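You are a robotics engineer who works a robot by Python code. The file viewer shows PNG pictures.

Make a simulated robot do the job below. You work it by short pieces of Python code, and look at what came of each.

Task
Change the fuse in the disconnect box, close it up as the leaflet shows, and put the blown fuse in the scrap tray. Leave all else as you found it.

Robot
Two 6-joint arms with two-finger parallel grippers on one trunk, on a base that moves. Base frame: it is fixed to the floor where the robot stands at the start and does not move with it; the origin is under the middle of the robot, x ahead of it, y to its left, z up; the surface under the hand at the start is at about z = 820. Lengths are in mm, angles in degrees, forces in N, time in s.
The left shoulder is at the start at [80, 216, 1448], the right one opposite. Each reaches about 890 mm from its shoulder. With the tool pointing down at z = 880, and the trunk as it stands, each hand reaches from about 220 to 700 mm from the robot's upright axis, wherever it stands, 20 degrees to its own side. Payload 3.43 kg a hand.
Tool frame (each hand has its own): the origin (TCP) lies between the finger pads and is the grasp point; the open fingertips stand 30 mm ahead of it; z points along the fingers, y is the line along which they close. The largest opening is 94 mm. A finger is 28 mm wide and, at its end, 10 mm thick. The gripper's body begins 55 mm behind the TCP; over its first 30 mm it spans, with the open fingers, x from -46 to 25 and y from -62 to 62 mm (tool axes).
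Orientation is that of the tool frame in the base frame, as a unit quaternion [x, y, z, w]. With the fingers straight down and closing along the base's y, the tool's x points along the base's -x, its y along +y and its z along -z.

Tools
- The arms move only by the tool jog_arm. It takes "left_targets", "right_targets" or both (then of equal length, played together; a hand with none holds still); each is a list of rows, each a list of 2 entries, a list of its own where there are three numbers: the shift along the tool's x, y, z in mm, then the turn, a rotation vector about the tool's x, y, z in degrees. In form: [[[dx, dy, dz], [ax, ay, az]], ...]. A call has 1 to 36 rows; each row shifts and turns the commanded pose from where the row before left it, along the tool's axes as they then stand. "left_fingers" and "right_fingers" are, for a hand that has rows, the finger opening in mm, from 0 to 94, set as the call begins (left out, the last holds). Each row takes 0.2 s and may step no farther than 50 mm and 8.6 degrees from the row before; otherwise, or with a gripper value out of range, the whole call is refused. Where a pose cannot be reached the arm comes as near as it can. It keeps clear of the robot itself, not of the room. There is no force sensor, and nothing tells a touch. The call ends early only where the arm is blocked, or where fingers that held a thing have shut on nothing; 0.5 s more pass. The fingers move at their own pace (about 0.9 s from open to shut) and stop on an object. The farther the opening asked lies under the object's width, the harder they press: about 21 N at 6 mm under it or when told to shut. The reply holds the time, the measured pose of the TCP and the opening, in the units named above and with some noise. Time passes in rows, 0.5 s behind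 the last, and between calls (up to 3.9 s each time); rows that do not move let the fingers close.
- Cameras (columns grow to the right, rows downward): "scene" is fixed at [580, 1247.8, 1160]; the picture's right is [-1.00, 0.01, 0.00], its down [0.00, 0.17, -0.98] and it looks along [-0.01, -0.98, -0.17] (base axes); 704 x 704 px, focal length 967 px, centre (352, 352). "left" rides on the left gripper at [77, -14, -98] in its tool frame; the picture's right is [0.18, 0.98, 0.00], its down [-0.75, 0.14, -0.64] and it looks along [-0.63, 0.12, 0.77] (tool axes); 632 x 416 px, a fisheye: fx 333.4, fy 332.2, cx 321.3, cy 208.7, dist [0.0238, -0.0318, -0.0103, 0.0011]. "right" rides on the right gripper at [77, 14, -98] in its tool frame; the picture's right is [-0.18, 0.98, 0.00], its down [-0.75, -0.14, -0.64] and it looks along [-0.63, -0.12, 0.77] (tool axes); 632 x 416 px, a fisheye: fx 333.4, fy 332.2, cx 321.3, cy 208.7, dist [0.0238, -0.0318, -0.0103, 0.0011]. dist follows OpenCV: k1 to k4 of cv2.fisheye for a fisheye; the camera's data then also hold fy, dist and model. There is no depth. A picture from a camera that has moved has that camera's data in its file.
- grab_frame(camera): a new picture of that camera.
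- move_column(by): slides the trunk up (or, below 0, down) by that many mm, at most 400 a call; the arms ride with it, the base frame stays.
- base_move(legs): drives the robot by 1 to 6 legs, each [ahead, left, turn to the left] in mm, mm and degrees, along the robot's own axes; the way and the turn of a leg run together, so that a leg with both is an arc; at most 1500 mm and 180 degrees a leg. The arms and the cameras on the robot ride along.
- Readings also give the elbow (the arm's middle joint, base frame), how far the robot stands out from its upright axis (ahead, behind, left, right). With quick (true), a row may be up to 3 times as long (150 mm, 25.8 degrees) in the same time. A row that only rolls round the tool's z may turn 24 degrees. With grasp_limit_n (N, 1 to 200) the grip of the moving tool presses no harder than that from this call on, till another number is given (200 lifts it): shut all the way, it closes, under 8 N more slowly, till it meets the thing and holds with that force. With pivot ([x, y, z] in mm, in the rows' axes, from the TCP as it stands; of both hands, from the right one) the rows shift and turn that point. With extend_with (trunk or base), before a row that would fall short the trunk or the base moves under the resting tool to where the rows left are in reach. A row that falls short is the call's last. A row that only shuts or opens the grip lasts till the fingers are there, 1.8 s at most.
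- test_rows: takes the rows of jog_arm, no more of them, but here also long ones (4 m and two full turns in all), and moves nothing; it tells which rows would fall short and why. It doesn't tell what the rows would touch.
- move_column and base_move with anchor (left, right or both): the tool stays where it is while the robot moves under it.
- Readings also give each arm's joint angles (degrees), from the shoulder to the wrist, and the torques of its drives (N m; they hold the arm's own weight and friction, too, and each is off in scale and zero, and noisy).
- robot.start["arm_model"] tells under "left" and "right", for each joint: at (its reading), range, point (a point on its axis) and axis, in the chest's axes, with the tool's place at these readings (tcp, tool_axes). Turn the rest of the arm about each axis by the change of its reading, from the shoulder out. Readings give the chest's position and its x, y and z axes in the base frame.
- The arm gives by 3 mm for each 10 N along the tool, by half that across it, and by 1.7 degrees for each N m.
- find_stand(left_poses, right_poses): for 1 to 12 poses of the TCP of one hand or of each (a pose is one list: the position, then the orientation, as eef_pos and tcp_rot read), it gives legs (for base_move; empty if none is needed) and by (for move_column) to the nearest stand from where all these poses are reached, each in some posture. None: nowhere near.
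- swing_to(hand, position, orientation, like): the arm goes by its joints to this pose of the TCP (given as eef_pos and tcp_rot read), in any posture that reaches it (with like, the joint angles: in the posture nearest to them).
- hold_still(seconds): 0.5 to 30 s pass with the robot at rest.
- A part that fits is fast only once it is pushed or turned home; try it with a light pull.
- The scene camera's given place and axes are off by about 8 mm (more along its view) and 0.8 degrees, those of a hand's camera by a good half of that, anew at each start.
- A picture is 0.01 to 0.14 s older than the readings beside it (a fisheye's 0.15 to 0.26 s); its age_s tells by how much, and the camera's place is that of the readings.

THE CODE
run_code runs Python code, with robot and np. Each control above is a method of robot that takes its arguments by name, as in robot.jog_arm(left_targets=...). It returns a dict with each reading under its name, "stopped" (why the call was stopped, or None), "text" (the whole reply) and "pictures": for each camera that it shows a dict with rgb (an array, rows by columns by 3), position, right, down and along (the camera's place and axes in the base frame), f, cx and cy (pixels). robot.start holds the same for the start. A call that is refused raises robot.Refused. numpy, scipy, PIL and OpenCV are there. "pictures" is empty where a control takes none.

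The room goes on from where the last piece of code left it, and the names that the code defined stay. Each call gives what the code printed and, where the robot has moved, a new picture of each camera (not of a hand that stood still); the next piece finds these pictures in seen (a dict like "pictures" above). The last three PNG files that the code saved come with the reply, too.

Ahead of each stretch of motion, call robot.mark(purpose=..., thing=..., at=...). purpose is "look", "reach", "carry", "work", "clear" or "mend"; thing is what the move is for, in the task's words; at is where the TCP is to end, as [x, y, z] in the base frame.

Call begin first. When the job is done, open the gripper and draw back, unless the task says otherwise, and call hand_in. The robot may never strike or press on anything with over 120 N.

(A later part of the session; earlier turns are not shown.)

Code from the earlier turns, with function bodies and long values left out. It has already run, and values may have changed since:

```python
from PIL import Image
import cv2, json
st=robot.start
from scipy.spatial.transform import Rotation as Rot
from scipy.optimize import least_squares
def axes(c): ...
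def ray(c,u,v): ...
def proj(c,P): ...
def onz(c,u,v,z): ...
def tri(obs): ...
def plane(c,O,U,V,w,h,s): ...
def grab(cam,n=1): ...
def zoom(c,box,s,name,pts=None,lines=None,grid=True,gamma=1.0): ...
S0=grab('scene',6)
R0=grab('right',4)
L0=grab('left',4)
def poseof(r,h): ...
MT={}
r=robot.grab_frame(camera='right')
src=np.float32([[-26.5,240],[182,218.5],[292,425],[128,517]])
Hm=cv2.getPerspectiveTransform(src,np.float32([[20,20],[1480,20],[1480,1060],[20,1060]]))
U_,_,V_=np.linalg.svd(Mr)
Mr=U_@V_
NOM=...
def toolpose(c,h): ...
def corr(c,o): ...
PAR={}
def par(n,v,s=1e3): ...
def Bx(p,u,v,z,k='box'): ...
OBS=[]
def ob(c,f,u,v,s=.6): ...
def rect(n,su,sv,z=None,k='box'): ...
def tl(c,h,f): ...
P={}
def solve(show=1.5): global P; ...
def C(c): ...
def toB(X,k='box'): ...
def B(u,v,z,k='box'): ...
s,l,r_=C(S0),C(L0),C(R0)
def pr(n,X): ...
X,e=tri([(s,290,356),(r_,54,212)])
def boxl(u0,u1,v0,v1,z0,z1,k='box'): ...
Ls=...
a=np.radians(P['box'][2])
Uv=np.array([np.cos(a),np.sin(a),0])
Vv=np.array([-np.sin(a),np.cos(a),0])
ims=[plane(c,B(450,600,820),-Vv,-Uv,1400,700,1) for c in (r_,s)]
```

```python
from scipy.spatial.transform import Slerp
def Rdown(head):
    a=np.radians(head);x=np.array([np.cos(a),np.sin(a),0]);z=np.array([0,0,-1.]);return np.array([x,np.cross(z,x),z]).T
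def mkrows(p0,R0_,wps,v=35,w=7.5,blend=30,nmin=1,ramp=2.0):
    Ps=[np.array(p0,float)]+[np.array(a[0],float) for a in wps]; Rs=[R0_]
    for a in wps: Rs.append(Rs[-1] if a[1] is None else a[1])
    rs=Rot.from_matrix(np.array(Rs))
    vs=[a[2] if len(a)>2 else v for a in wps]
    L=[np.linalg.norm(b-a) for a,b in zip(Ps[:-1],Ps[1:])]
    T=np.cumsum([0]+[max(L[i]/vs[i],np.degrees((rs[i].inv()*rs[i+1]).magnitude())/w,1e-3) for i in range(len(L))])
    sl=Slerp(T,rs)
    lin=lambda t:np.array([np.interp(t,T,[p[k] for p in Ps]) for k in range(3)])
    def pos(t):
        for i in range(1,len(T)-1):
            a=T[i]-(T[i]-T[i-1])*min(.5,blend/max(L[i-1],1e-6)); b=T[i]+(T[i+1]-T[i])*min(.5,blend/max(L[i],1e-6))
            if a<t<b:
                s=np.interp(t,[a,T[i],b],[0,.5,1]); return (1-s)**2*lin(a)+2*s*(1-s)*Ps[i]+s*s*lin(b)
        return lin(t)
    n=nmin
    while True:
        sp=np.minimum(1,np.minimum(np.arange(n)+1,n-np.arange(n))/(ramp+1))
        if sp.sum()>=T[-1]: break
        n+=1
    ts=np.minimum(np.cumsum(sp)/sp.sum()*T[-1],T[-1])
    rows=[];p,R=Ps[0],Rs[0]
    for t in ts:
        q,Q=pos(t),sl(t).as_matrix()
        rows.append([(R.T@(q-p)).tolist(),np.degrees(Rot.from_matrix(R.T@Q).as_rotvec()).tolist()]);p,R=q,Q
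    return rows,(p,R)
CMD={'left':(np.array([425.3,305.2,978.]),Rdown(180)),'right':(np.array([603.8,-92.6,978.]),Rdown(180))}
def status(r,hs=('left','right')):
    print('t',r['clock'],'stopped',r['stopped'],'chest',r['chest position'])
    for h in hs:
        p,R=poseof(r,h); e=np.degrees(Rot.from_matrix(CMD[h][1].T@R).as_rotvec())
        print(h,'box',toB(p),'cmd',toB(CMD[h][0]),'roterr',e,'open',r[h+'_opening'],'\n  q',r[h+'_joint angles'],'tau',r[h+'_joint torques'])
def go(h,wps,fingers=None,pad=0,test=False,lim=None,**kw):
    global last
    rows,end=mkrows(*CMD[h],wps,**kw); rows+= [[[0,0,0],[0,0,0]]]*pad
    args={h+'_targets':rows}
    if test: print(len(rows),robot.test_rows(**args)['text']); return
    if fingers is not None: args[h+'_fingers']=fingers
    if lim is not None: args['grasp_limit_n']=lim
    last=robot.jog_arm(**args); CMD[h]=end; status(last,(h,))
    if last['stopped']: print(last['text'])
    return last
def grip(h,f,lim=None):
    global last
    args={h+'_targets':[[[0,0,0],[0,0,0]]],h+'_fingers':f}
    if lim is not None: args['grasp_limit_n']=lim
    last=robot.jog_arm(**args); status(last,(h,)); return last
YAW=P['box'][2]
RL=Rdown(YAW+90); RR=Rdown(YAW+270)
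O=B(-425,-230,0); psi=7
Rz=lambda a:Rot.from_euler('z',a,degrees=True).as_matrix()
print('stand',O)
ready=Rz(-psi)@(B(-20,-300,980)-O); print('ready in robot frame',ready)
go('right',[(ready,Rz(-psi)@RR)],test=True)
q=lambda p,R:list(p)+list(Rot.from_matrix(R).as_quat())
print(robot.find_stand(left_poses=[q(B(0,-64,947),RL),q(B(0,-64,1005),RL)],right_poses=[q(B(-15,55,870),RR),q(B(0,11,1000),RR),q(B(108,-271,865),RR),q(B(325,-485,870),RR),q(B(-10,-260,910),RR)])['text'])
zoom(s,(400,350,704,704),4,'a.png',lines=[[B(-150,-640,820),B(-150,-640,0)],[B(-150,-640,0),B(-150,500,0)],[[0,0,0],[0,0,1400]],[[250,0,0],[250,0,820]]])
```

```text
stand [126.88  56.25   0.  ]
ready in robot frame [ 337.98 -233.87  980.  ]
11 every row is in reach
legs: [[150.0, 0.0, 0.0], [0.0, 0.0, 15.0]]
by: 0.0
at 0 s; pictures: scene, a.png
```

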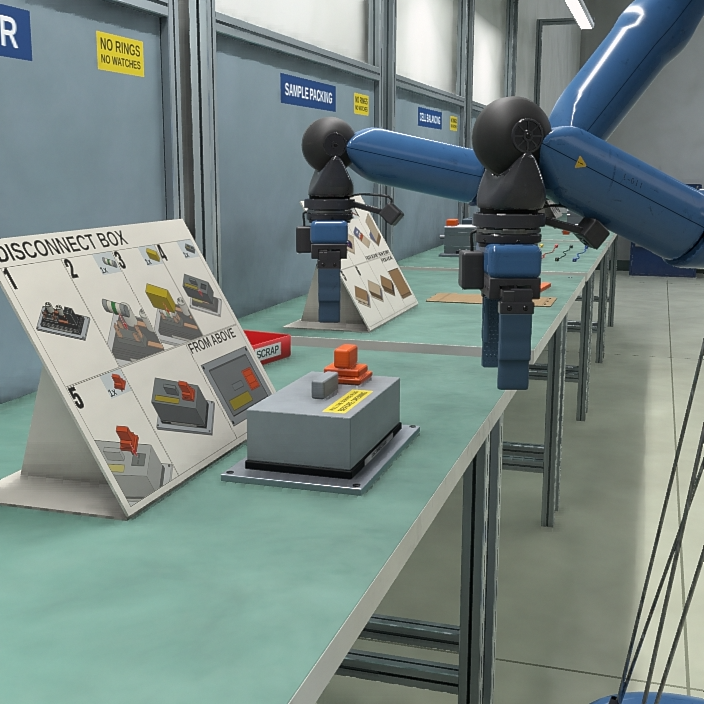

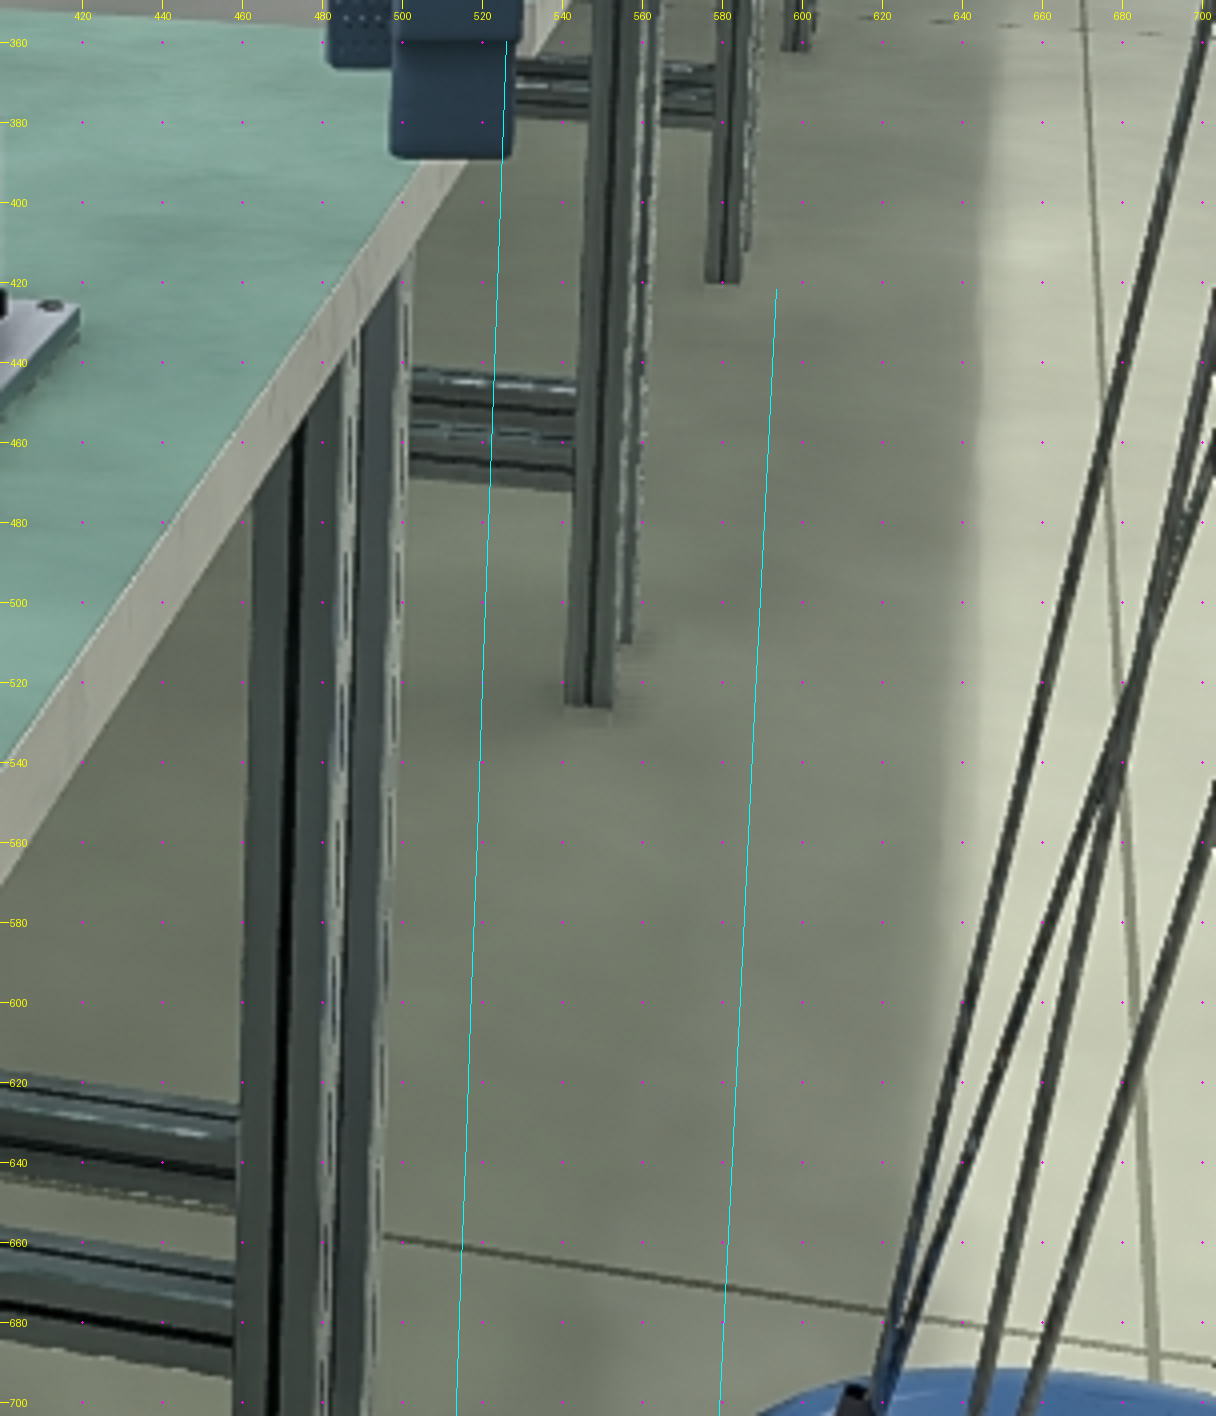

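```python
O=np.array([135,35,0.]);psi=10
ready=Rz(-psi)@(B(0,-280,978)-O)
robot.mark(purpose='reach',thing='disconnect box (right hand ready beside it)',at=ready.tolist())
go('right',[(ready,Rz(-psi)@RR)],fingers=50)
R1=grab('right',3);R1['n']='right'; S1=grab('scene',2);S1['n']='scene'
print(toolpose(R1,'right'),CMD['right'])
print(last['text'])
```

```text
t 2.7 stopped None chest [1.2, -0.2, 1449.0]
right box [-130.44 -426.52  980.6 ] cmd [-129.58 -425.58  978.  ] roterr [-0.1  -0.06 -0.04] open 49.0 
  q [1.1, -11.5, 0.0, 126.3, 0.0, -114.9, -63.3] tau [-0.34, 4.83, -1.5, 6.0, 0.03, -0.06, -0.17]
(array([ 349.25, -219.65,  981.62]), array([[-0.47, -0.88,  0.  ],
       [-0.88,  0.47, -0.  ],
       [ 0.  , -0.  , -1.  ]])) (array([ 348.  , -220.57,  978.  ]), array([[-0.47, -0.88,  0.  ],
       [-0.88,  0.47,  0.  ],
       [-0.  ,  0.  , -1.  ]]))
clock: 2.7
left_eef_pos: [425.7, 305.3, 978.4]
left_tcp_rot: [0.0, 1.0, 0.001, 0.0]
left_opening: 93.8
left_joint angles: [14.5, 2.3, 0.0, 111.9, 0.0, -114.2, -14.5]
left_joint torques: [0.26, 8.25, 0.49, 8.5, 0.05, -0.01, -0.19]
left_elbow: [131.4, 230.5, 1084.7]
right_eef_pos: [346.9, -221.2, 980.6]
right_tcp_rot: [-0.516, 0.856, 0.001, 0.0]
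right_opening: 49.0
right_joint angles: [1.1, -11.5, 0.0, 126.3, 0.0, -114.9, -63.3]
right_joint torques: [-0.34, 4.83, -1.5, 6.0, 0.03, -0.06, -0.17]
right_elbow: [44.1, -215.7, 1085.7]
right joints allow a turn about the tool's z of: [230.0, -100.0]
trunk travel left (down, up): [-780.0, 60.0]
robot x, y, heading: [0.3, -0.3, 0.3]
stands out: [473.0, 332.0, 367.0, 309.0]
chest position: [1.2, -0.2, 1449.0]
chest axes: [[1.0, 0.0, -0.0002], [0.0, 1.0, 0.0], [0.0002, 0.0, 1.0]]
at 3 s; pictures: scene, right
```

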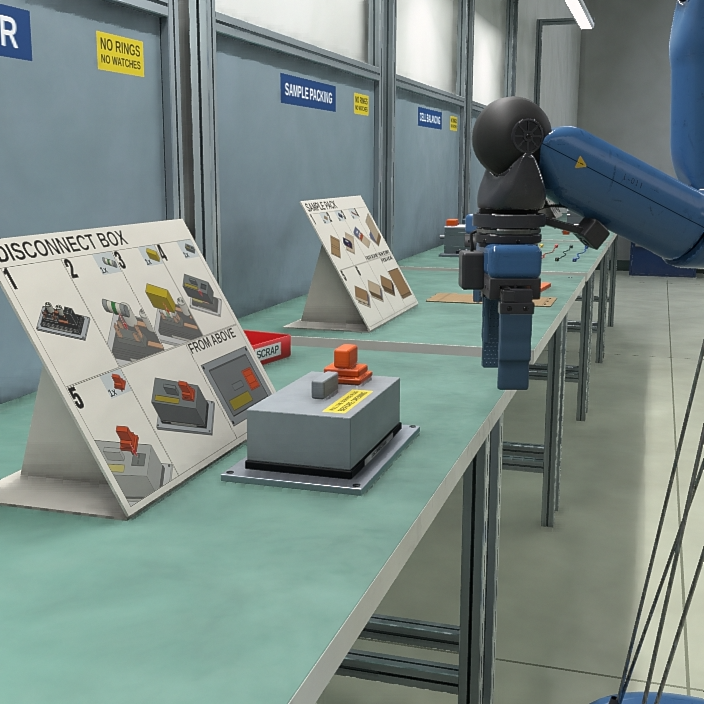

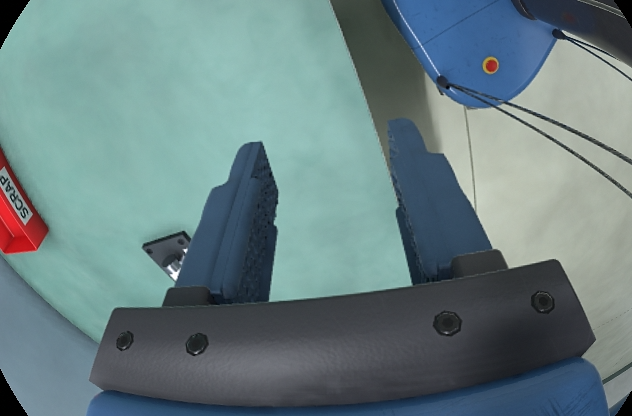

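```python
before=last
robot.mark(purpose='reach',thing='disconnect box',at=B(0,-280,980).tolist())
last=robot.base_move(legs=[[137,23,10]])
print(last['text'])
R2=grab('right',3);R2['n']='right'; L2=grab('left',3);L2['n']='left'; S2=grab('scene',3);S2['n']='scene'
print(toolpose(R2,'right')[0],toolpose(L2,'left')[0])
```

```text
clock: 5.0
left_eef_pos: [502.7, 405.9, 978.2]
left_tcp_rot: [-0.084, 0.996, 0.0, 0.0]
left_opening: 93.8
left_joint angles: [14.5, 2.3, 0.0, 111.9, 0.0, -114.2, -14.5]
left_joint torques: [0.35, 9.04, 0.46, 8.11, 0.01, -0.1, -0.16]
left_elbow: [224.4, 280.8, 1086.2]
right_eef_pos: [515.0, -125.1, 979.9]
right_tcp_rot: [-0.585, 0.811, -0.001, -0.002]
right_opening: 49.0
right_joint angles: [0.9, -11.4, 0.0, 126.3, -0.2, -115.0, -63.0]
right_joint torques: [-0.39, 5.42, -1.47, 5.83, -0.02, -0.2, -0.19]
right_elbow: [212.6, -171.5, 1088.7]
trunk travel left (down, up): [-780.0, 60.0]
robot x, y, heading: [134.4, 32.6, 9.7]
stands out: [474.0, 381.0, 367.0, 347.0]
chest position: [135.4, 34.0, 1448.3]
chest axes: [[0.9861, 0.166, -0.0016], [-0.166, 0.9861, -0.0002], [0.0015, 0.0005, 1.0]]
[ 514.9  -122.16  979.59] [502.44 407.2  976.91]
at 5 s; pictures: scene, right, left
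```

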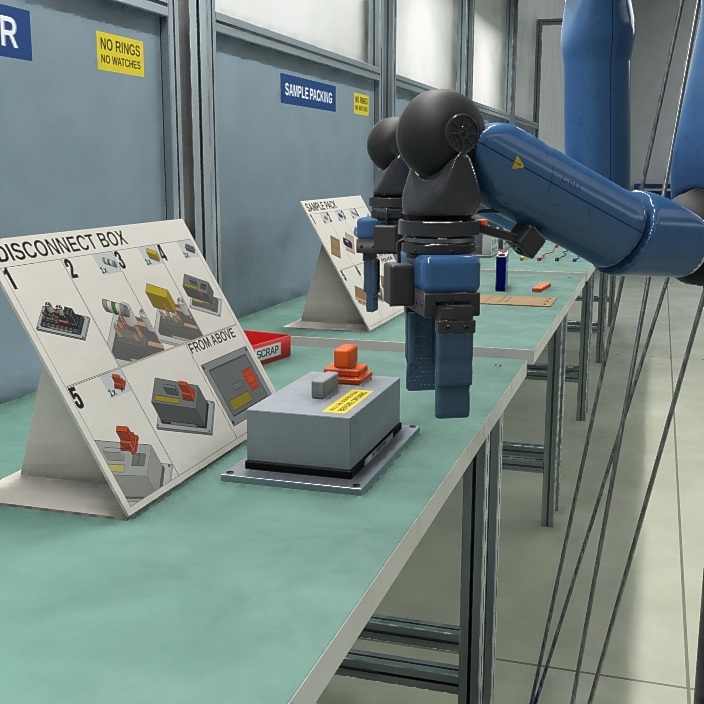

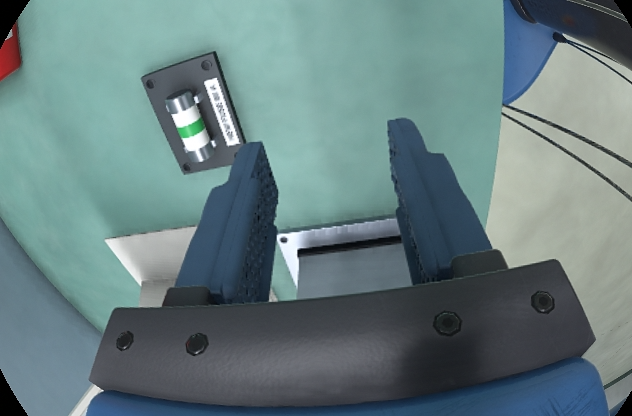

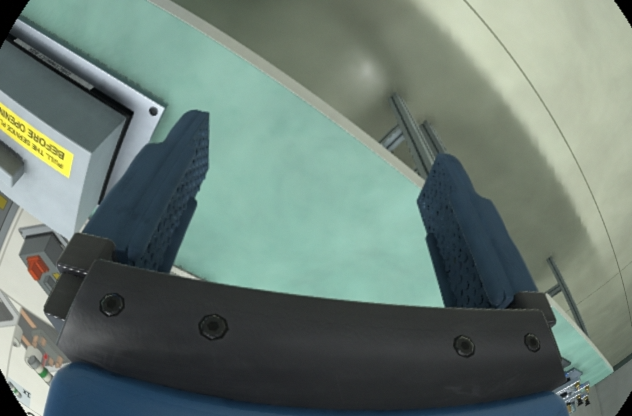

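```python
CMD['left']=(np.array([502.7,406.2,978.]),Rdown(189.55)); CMD['right']=(np.array([515,-124,980.]),Rdown(YAW+270-.45))
tg=B(0,-64,984)
go('left',[(tg,RL)],test=True)
rows,_=mkrows(*CMD['left'],[(tg,RL)])
if 'every row' in robot.test_rows(left_targets=rows)['text']:
    robot.mark(purpose='reach',thing='service plug',at=B(0,-64,947).tolist())
    go('left',[(tg,RL)],fingers=50)
    L3=grab('left',4);L3['n']='left'; S3=grab('scene',3);S3['n']='scene'
    print(toB(toolpose(L3,'left')[0]))
    Ls=boxl(-59.2,59.2,-103.6,103.6,837.5,895.2)+boxl(-7.5,7.5,-14,36,895,916)+boxl(-10,10,-81,-47,914,938)+boxl(-26,26,-90,-38,898,904)
    zoom(C(L3),(140,0,500,320),4,'a.png',lines=Ls)
    zoom(C(R2),(120,40,320,270),6,'b.png',lines=Ls)
    zoom(C(L2),(0,0,220,250),6,'c.png',lines=Ls)
```

```text
18 every row is in reach
t 8.9 stopped None chest [133.7, 35.6, 1447.2]
left box [ -0.47 -64.23 983.6 ] cmd [  0. -64. 984.] roterr [ 0.    0.   -0.06] open 50.0 
  q [-33.1, 15.6, 0.0, 95.4, -0.1, -111.0, -84.4] tau [0.25, 13.17, 0.5, 8.21, -0.03, -0.13, -0.12]
[ -0.46 -62.77 982.49]
at 9 s; pictures: scene, left, a.png, b.png, c.png
```

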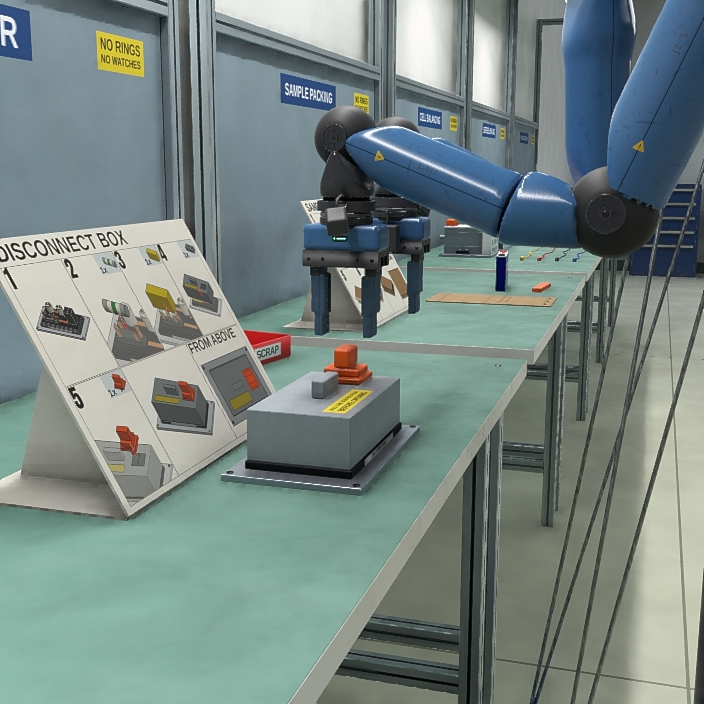

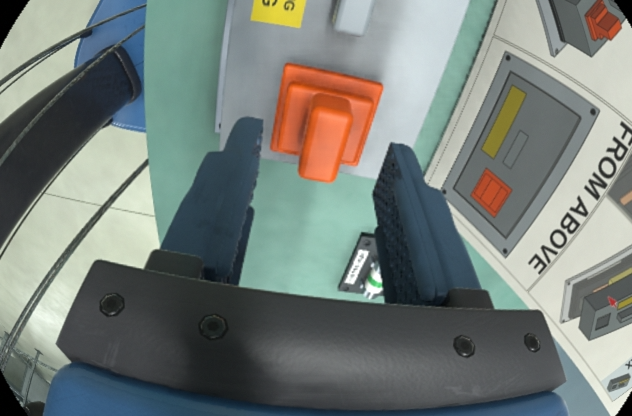

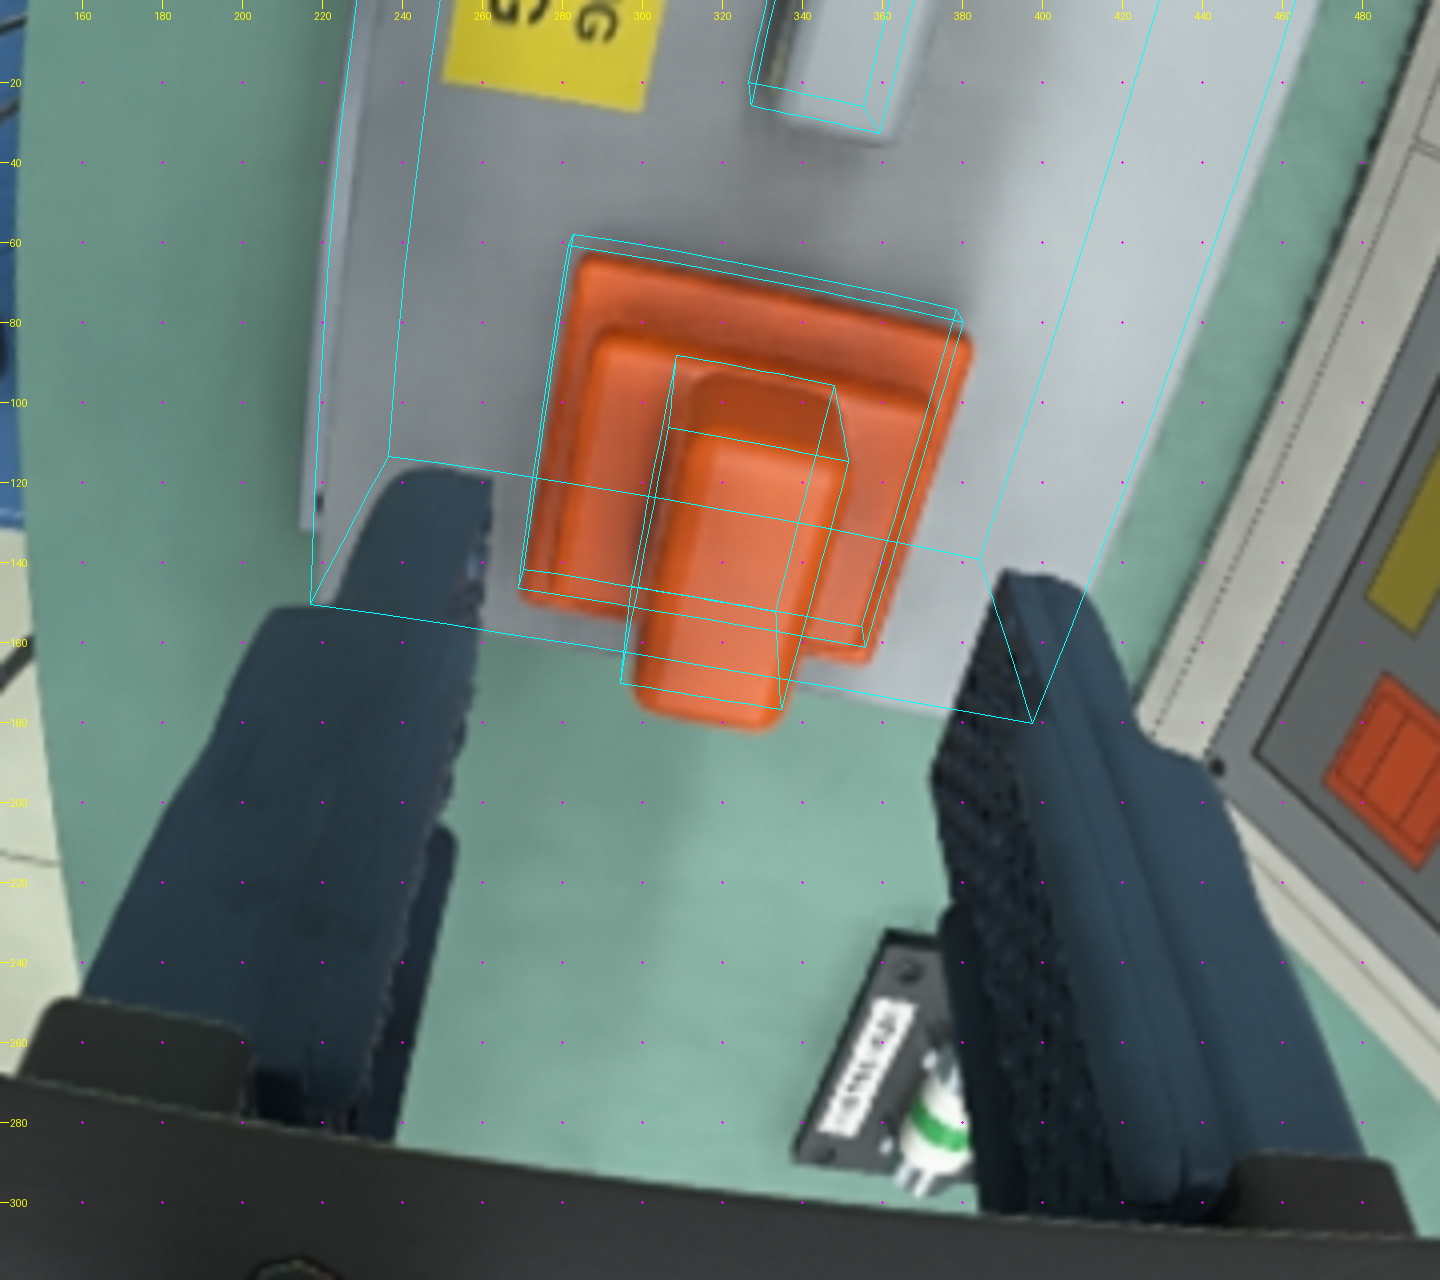

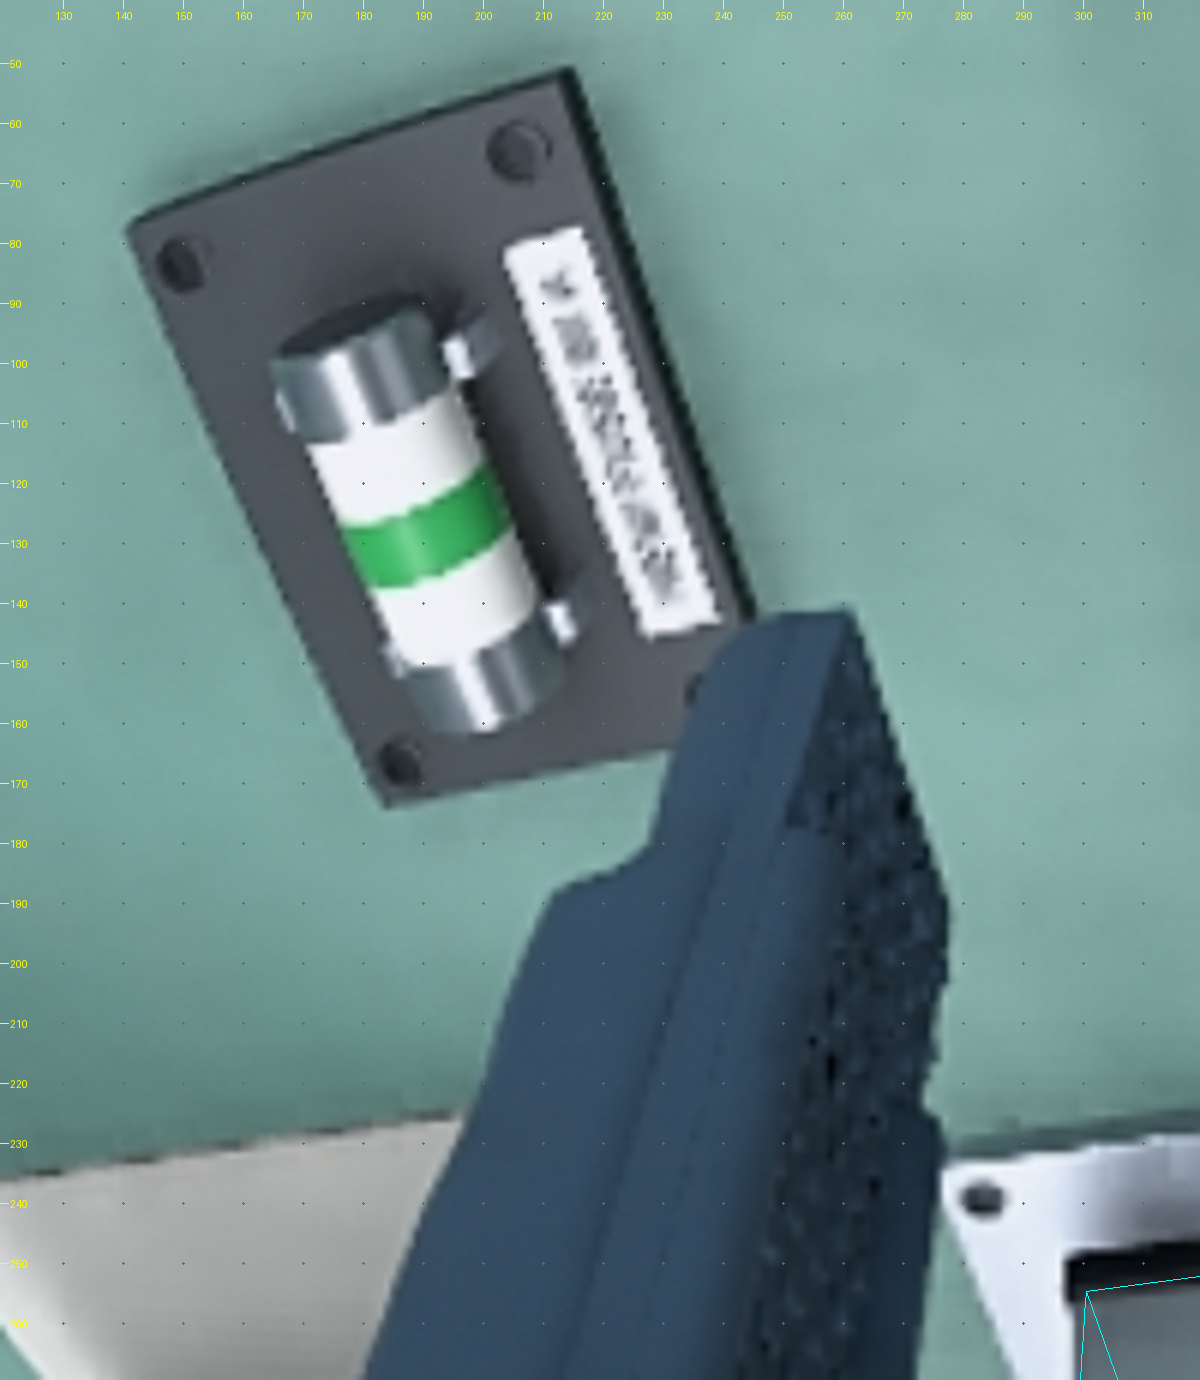

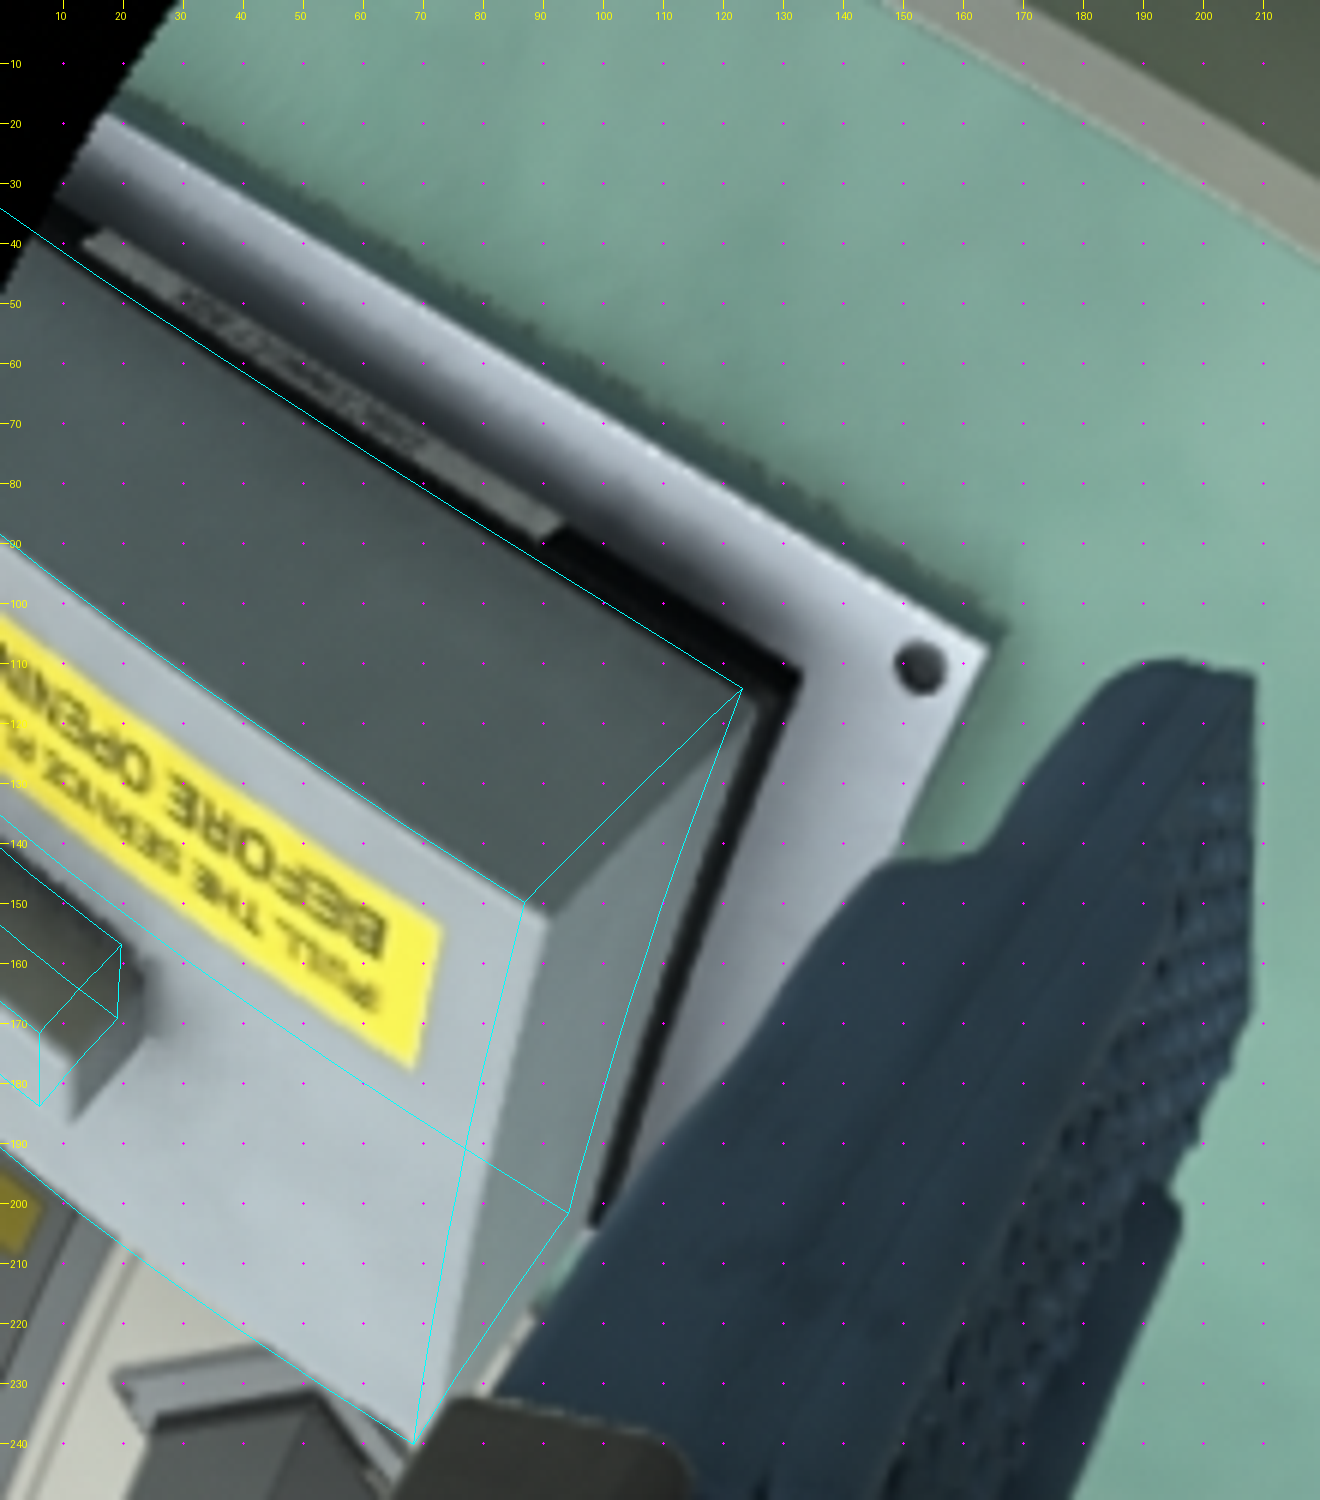

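```python
def frame(c,name,r=None,usecmd=None,s=.7):
    h=c['n']; t,R=toolpose(c,h); ts=[t];Rs=[R]
    if r is not None: a,b=poseof(r,h);ts.append(a);Rs.append(b)
    if usecmd is not None: ts.append(usecmd[0]);Rs.append(usecmd[1])
    t=np.mean(ts,0);R=Rot.from_matrix(np.array(Rs)).mean().as_matrix()
    d=dict(c);d['position']=t+R@NOM[h][0];d['right'],d['down'],d['along']=NOM[h][1]@R.T
    d['tool']=(t,R)
    if name: d['own']=name;par(name,np.zeros(6),np.array([s,s,s,.08,.08,.08]))
    return d
fL0=frame(L0,'L0',st);fR0=frame(R0,'R0',st)
for i in range(24):
    c,f,uv,s_=OBS[i]
    if c is L0: OBS[i]=(fL0,f,uv,s_)
    if c is R0: OBS[i]=(fR0,f,uv,s_)
fL2=frame(L2,'L2',None,(np.array([502.7,405.9,978.2]),Rdown(189.6)));fR2=frame(R2,'R2',last,(np.array([515,-125.1,979.9]),CMD['right'][1]));fL3=frame(L3,'L3',last,CMD['left'])
ob(fL2,rect('scr',-1,1),152.8,110.8,.4);ob(fL2,rect('plate',-1,1),164.5,108);ob(fL2,rect('cov',-1,1),90.7,152.5);ob(fL2,rect('cov',1,1),72.5,242,1.5)
ob(fR2,rect('scr',1,-1),283.3,239.3,.4);ob(fR2,rect('plate',1,-1),273.5,234,1)
ob(fL3,rect('cov',-1,-1),217.5,151,1);ob(fL3,rect('plate',-1,-1),214.5,132)
par('hold',[623,-146,-18]);par('hp',[34,50,825]);par('hs',[27,43,826]);par('hl',[-30,-20,31])
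for c,a in [(fR0,(-1,-1,201.5,65)),(fR0,(-1,1,332,75.5)),(fR0,(1,1,320.5,152)),(fR0,(1,-1,204.3,141.2)),(fR2,(-1,-1,212.3,51.3)),(fR2,(1,-1,140,78)),(fR2,(1,1,183.5,174.2)),(fL3,(-1,-1,338.5,290.3))]: ob(c,rect('hp',*a[:2],k='hold'),*a[2:])
for c,a in [(fR0,(-1,-1,210.3,75.3)),(fR0,(-1,1,320.6,84.5)),(fR0,(1,1,312.4,144)),(fR0,(1,-1,212.3,134.6)),(fR2,(-1,-1,205.6,64.6)),(fR2,(1,-1,150,83.5)),(fR2,(1,1,186.5,166.5))]: ob(c,rect('hs',*a[:2],k='hold'),*a[2:],.4)
for c,a in [(fR0,(0,-1,225,70.3)),(fR0,(0,1,305.7,76.7)),(fR0,(1,1,303.8,91)),(fR0,(1,-1,225.3,84.3)),(fR2,(0,-1,216,77)),(fR2,(1,-1,203.2,81)),(fR2,(1,1,227,146)),(fR2,(0,1,239.3,143.2))]:
    ob(c,lambda p,i=a[0],s=a[1]:Bx(p,p['hl'][i],s*p['hl'][2],p['hp'][2],'hold'),*a[2:])
par('lab',[-49,-23,-18,88])
for c,a in [(fL2,(0,3,73.3,153.7)),(fL2,(1,3,68.7,178)),(fL3,(0,2,250,19.7)),(fL3,(1,2,299.7,27.7)),(fL0,(0,3,216.3,272.3)),(S0,(0,3,344.5,413.3)),(S0,(1,3,321.3,411.3)),(S0,(1,2,351.7,389)),(S0,(0,2,373,390.5))]:
    ob(c,lambda p,i=a[0],j=a[1]:Bx(p,p['lab'][i],p['lab'][j],p['cov'][2]+.2),*a[2:])
par('dy',[1])
for c,h,o,T in [(L3,'left',50,[(1,-1,262.7,118.7),(1,1,390.3,141.7),(-1,1,371.7,192)]),(R2,'right',49,[(1,-1,261.3,141.3),(-1,-1,278,191.5)])]:
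    for sx,sy,u,v in T: ob(c,tl(c,h,lambda p,sx=sx,sy=sy,o=o:(p['tip']-[0,(93.85-o)/2,0])*[sx,sy,1]),u,v,.8)
del PAR['dy']
solve()
print(toB(CMD['left'][0]))
Ls=boxl(-P['cov'][0],P['cov'][0],-P['cov'][1],P['cov'][1],837.5,P['cov'][2])+boxl(-7.5,7.5,-14,36,895,916)+boxl(-10,10,-83,-49,914,938)+boxl(-26,26,-92,-40,898,904)
zoom(C(fL3),(200,0,420,200),7,'a.png',lines=Ls)
def fing(t,R,o,th=10):
    L=[]
    for s in (1,-1):
        q=[[14,s*o/2,30],[-14,s*o/2,30],[-14,s*(o/2+th),30],[14,s*(o/2+th),30],[14,s*o/2,30],[14,s*o/2,0]]
        L.append([t+R@np.array(a) for a in q])
    return L
zoom(C(S3),(290,290,400,410),11,'b.png',lines=Ls+fing(*fL3['tool'],50))
```

```text
scene [-6.4   3.51 -4.68 -0.97 -0.16 -0.12] +- [2.5  2.15 3.27 0.1  0.13 0.11]
left [-1.55 -0.74  7.58 -0.16  0.52 -0.55] +- [0.32 0.72 1.04 0.14 0.12 0.07]
right [-2.49 -0.71  6.67 -0.27 -0.05 -0.05] +- [0.28 0.72 1.05 0.14 0.13 0.09]
box [603.17 145.07 -17.96] +- [0.52 0.51 0.13]
plate [ 79.9  129.97 827.19] +- [0.34 0.39 1.19]
zt [820.28] +- [1.33]
cov [ 59.32 104.32 895.36] +- [0.31 0.37 1.13]
scr [ 72.06 122.29 828.29] +- [0.31 0.34 1.17]
zcb [837.49] +- [1.27]
tip [13.82 48.49 29.27] +- [0.15 0.24 1.  ]
gs [ 23.84  22.41  40.75 -65.8 ] +- [0.73 0.34 0.61 1.14]
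gb [ 23.75  48.18 -57.16] +- [0.86 0.8  1.22]
L0 [ 0.26  0.23 -0.07 -0.03  0.01  0.01] +- [0.57 0.52 0.63 0.07 0.07 0.07]
R0 [-0.56  0.48  0.93 -0.03 -0.04  0.  ] +- [0.61 0.55 0.69 0.08 0.08 0.07]
L2 [-0.15 -0.49 -0.65  0.03 -0.03  0.02] +- [0.6  0.54 0.7  0.08 0.08 0.08]
R2 [ 1.59 -0.49  0.11  0.02  0.05  0.03] +- [0.77 0.6  0.65 0.07 0.08 0.08]
L3 [-0.37 -0.63 -0.37  0.01  0.07 -0.05] +- [0.52 0.63 0.69 0.08 0.08 0.08]
hold [ 622.67 -146.21  -18.19] +- [0.8  0.67 0.17]
hp [ 33.57  49.35 829.49] +- [0.27 0.32 1.52]
hs [ 25.82  41.72 830.71] +- [0.2  0.24 1.55]
hl [-30.05 -18.69  30.16] +- [0.34 0.33 0.24]
lab [-48.27 -21.82 -21.19  90.09] +- [0.43 0.43 0.59 0.43]
rms 0.5783121680867855
89 left [371.7 192. ] [0.24 1.61]
[ -0.94 -64.74 984.  ]
at 9 s; pictures: a.png, b.png
```

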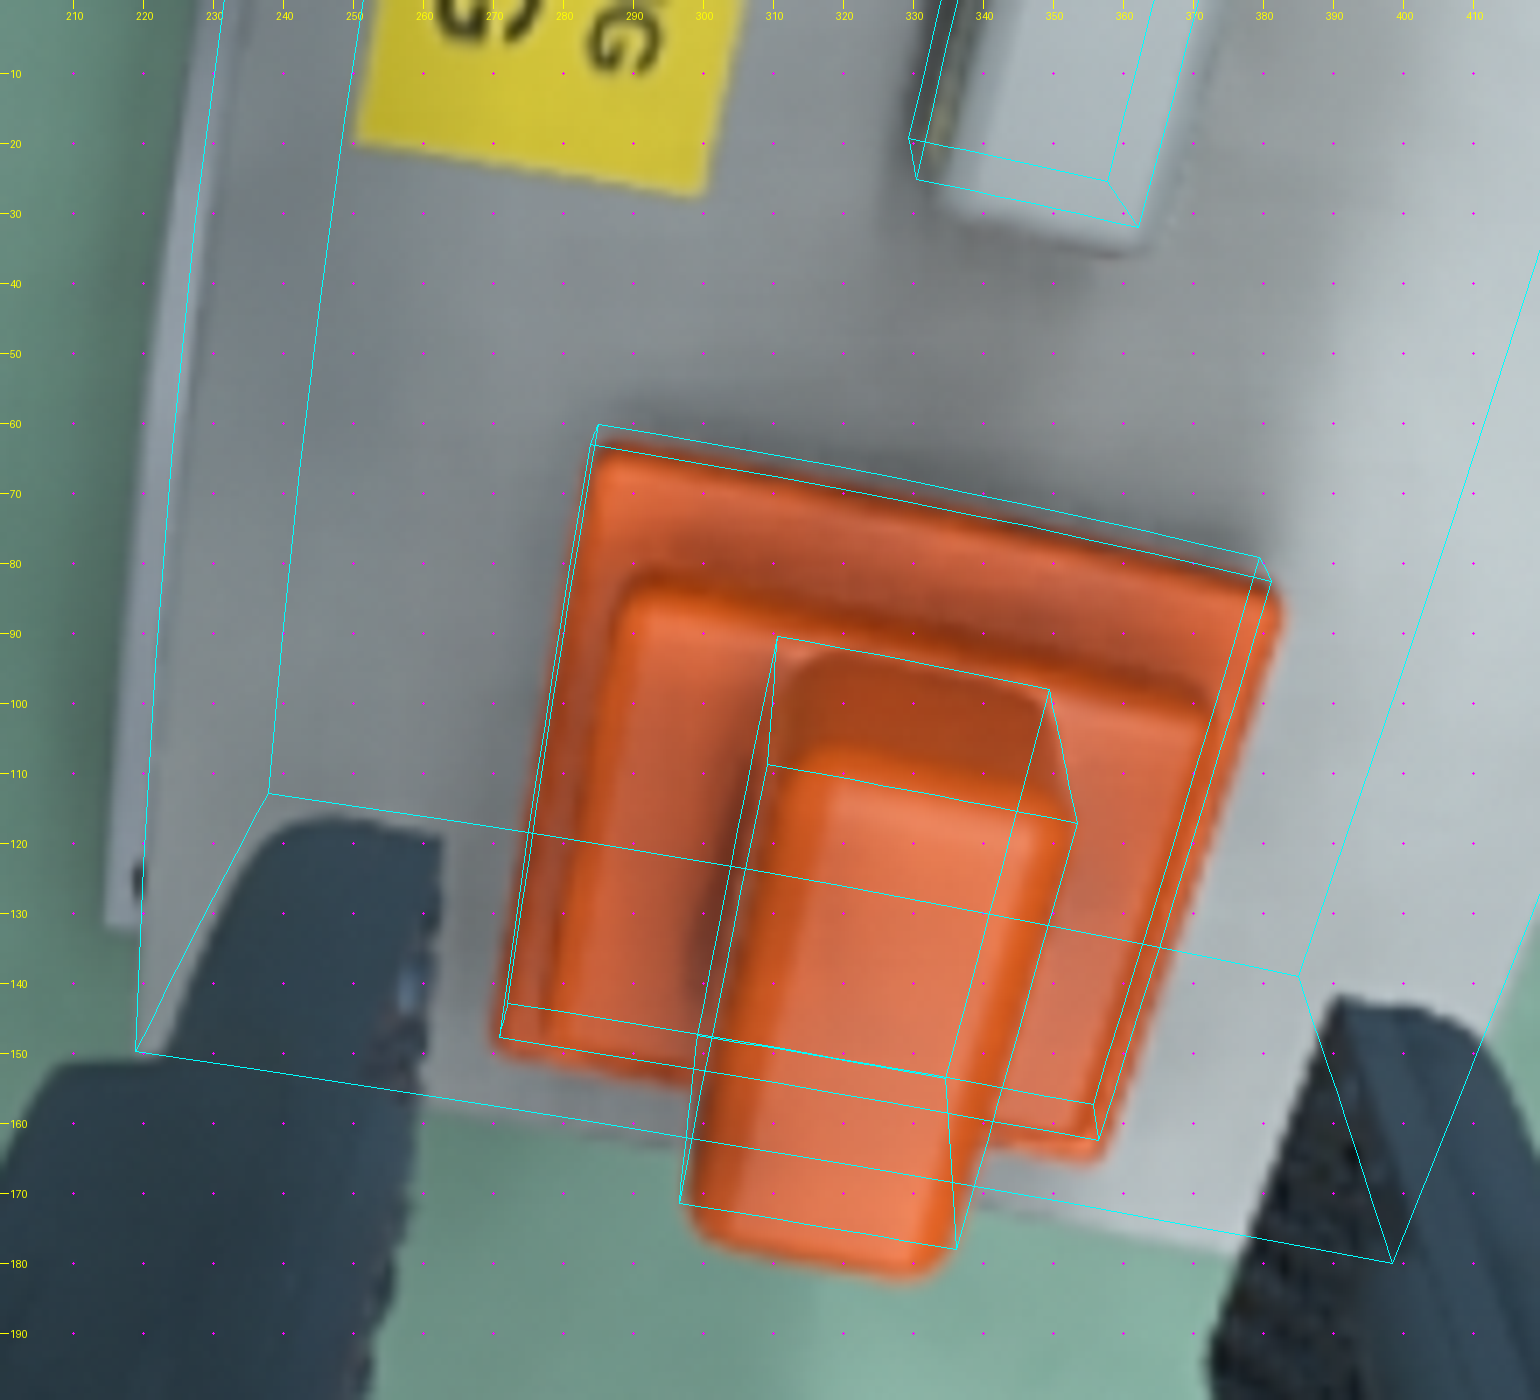

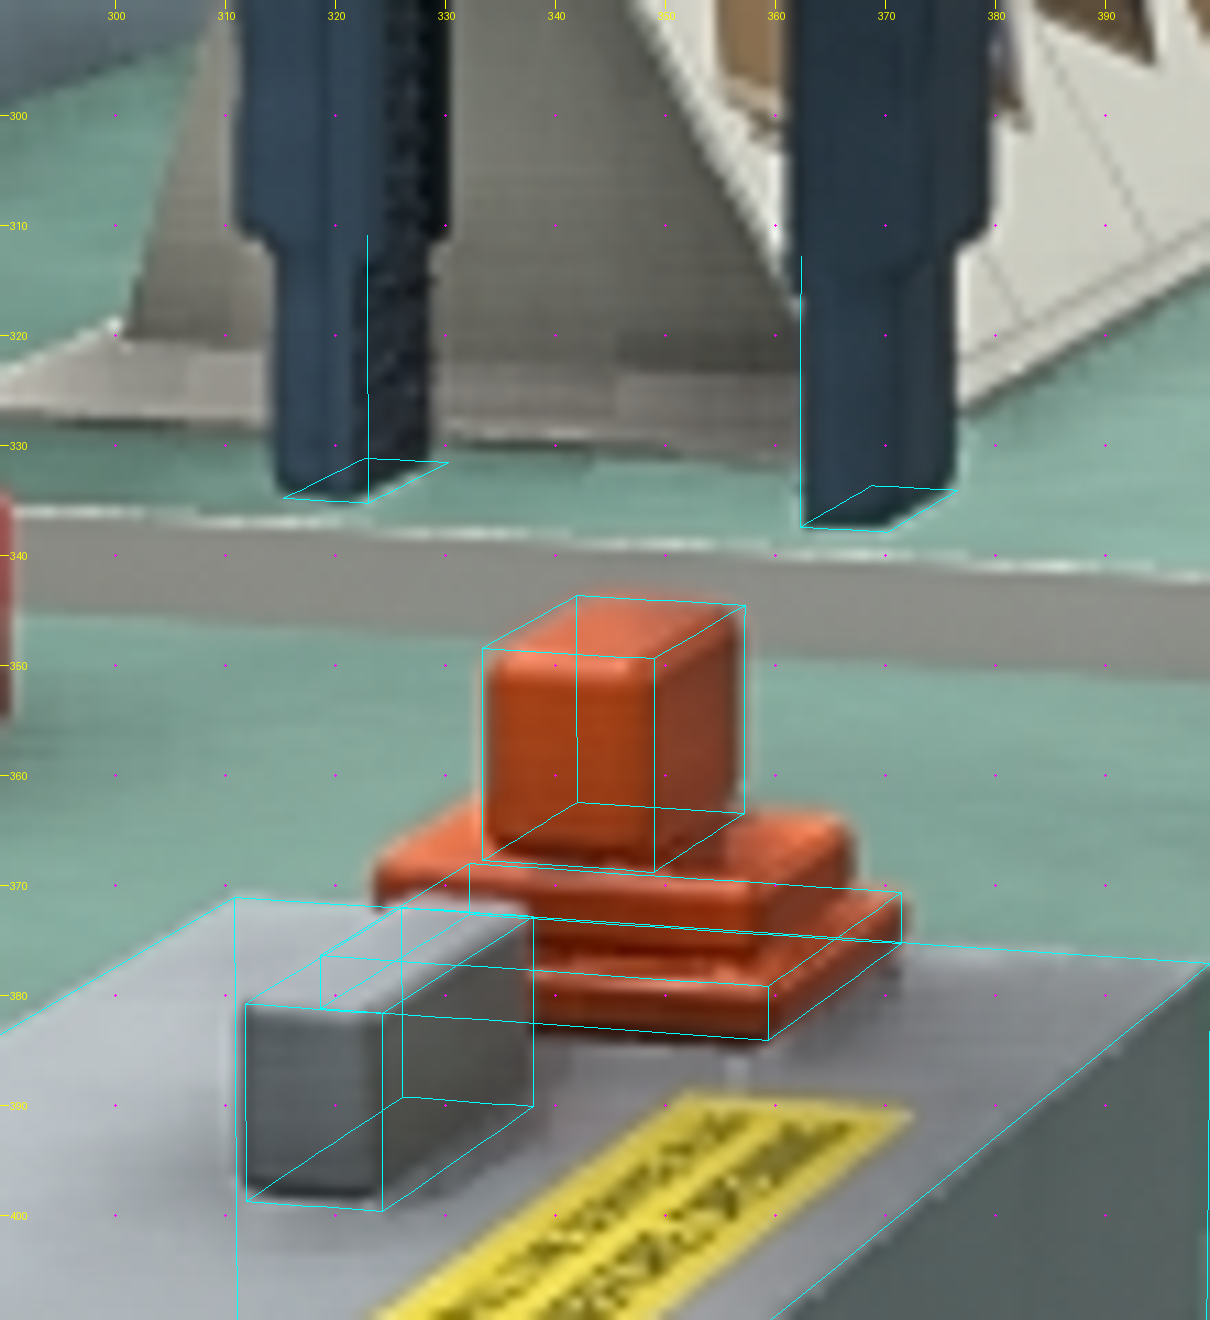

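```python
YAW=P['box'][2];RL=Rdown(YAW+90); RR=Rdown(YAW+270)
PLUG=B(0,-67,947.5)
robot.mark(purpose='reach',thing='service plug',at=PLUG.tolist())
go('left',[(PLUG,RL)],v=20)
grip('left',0)
L4=grab('left',3);L4['n']='left'; S4=grab('scene',3);S4['n']='scene'; fL4=frame(L4,None,last,CMD['left'])
zoom(C(S4),(290,300,400,410),10,'a.png')
```

```text
t 10.1 stopped None chest [133.7, 35.6, 1447.2]
left box [ -0.63 -66.72 948.1 ] cmd [  0.  -67.  947.5] roterr [ 0.03  0.16 -0.39] open 50.0 
  q [-33.3, 14.5, 0.0, 90.6, -0.1, -105.1, -84.0] tau [0.38, 13.0, 0.62, 8.36, 0.03, 0.06, -0.16]
t 11.0 stopped None chest [134.0, 35.5, 1447.2]
left box [ -0.35 -66.94 948.6 ] cmd [  0.  -67.  947.5] roterr [-0.13  0.19 -0.3 ] open 19.6 
  q [-33.4, 14.4, 0.0, 90.8, -0.1, -105.1, -84.0] tau [0.13, 11.71, 0.48, 7.35, 0.11, -0.4, -0.16]
at 11 s; pictures: scene, left, a.png
```

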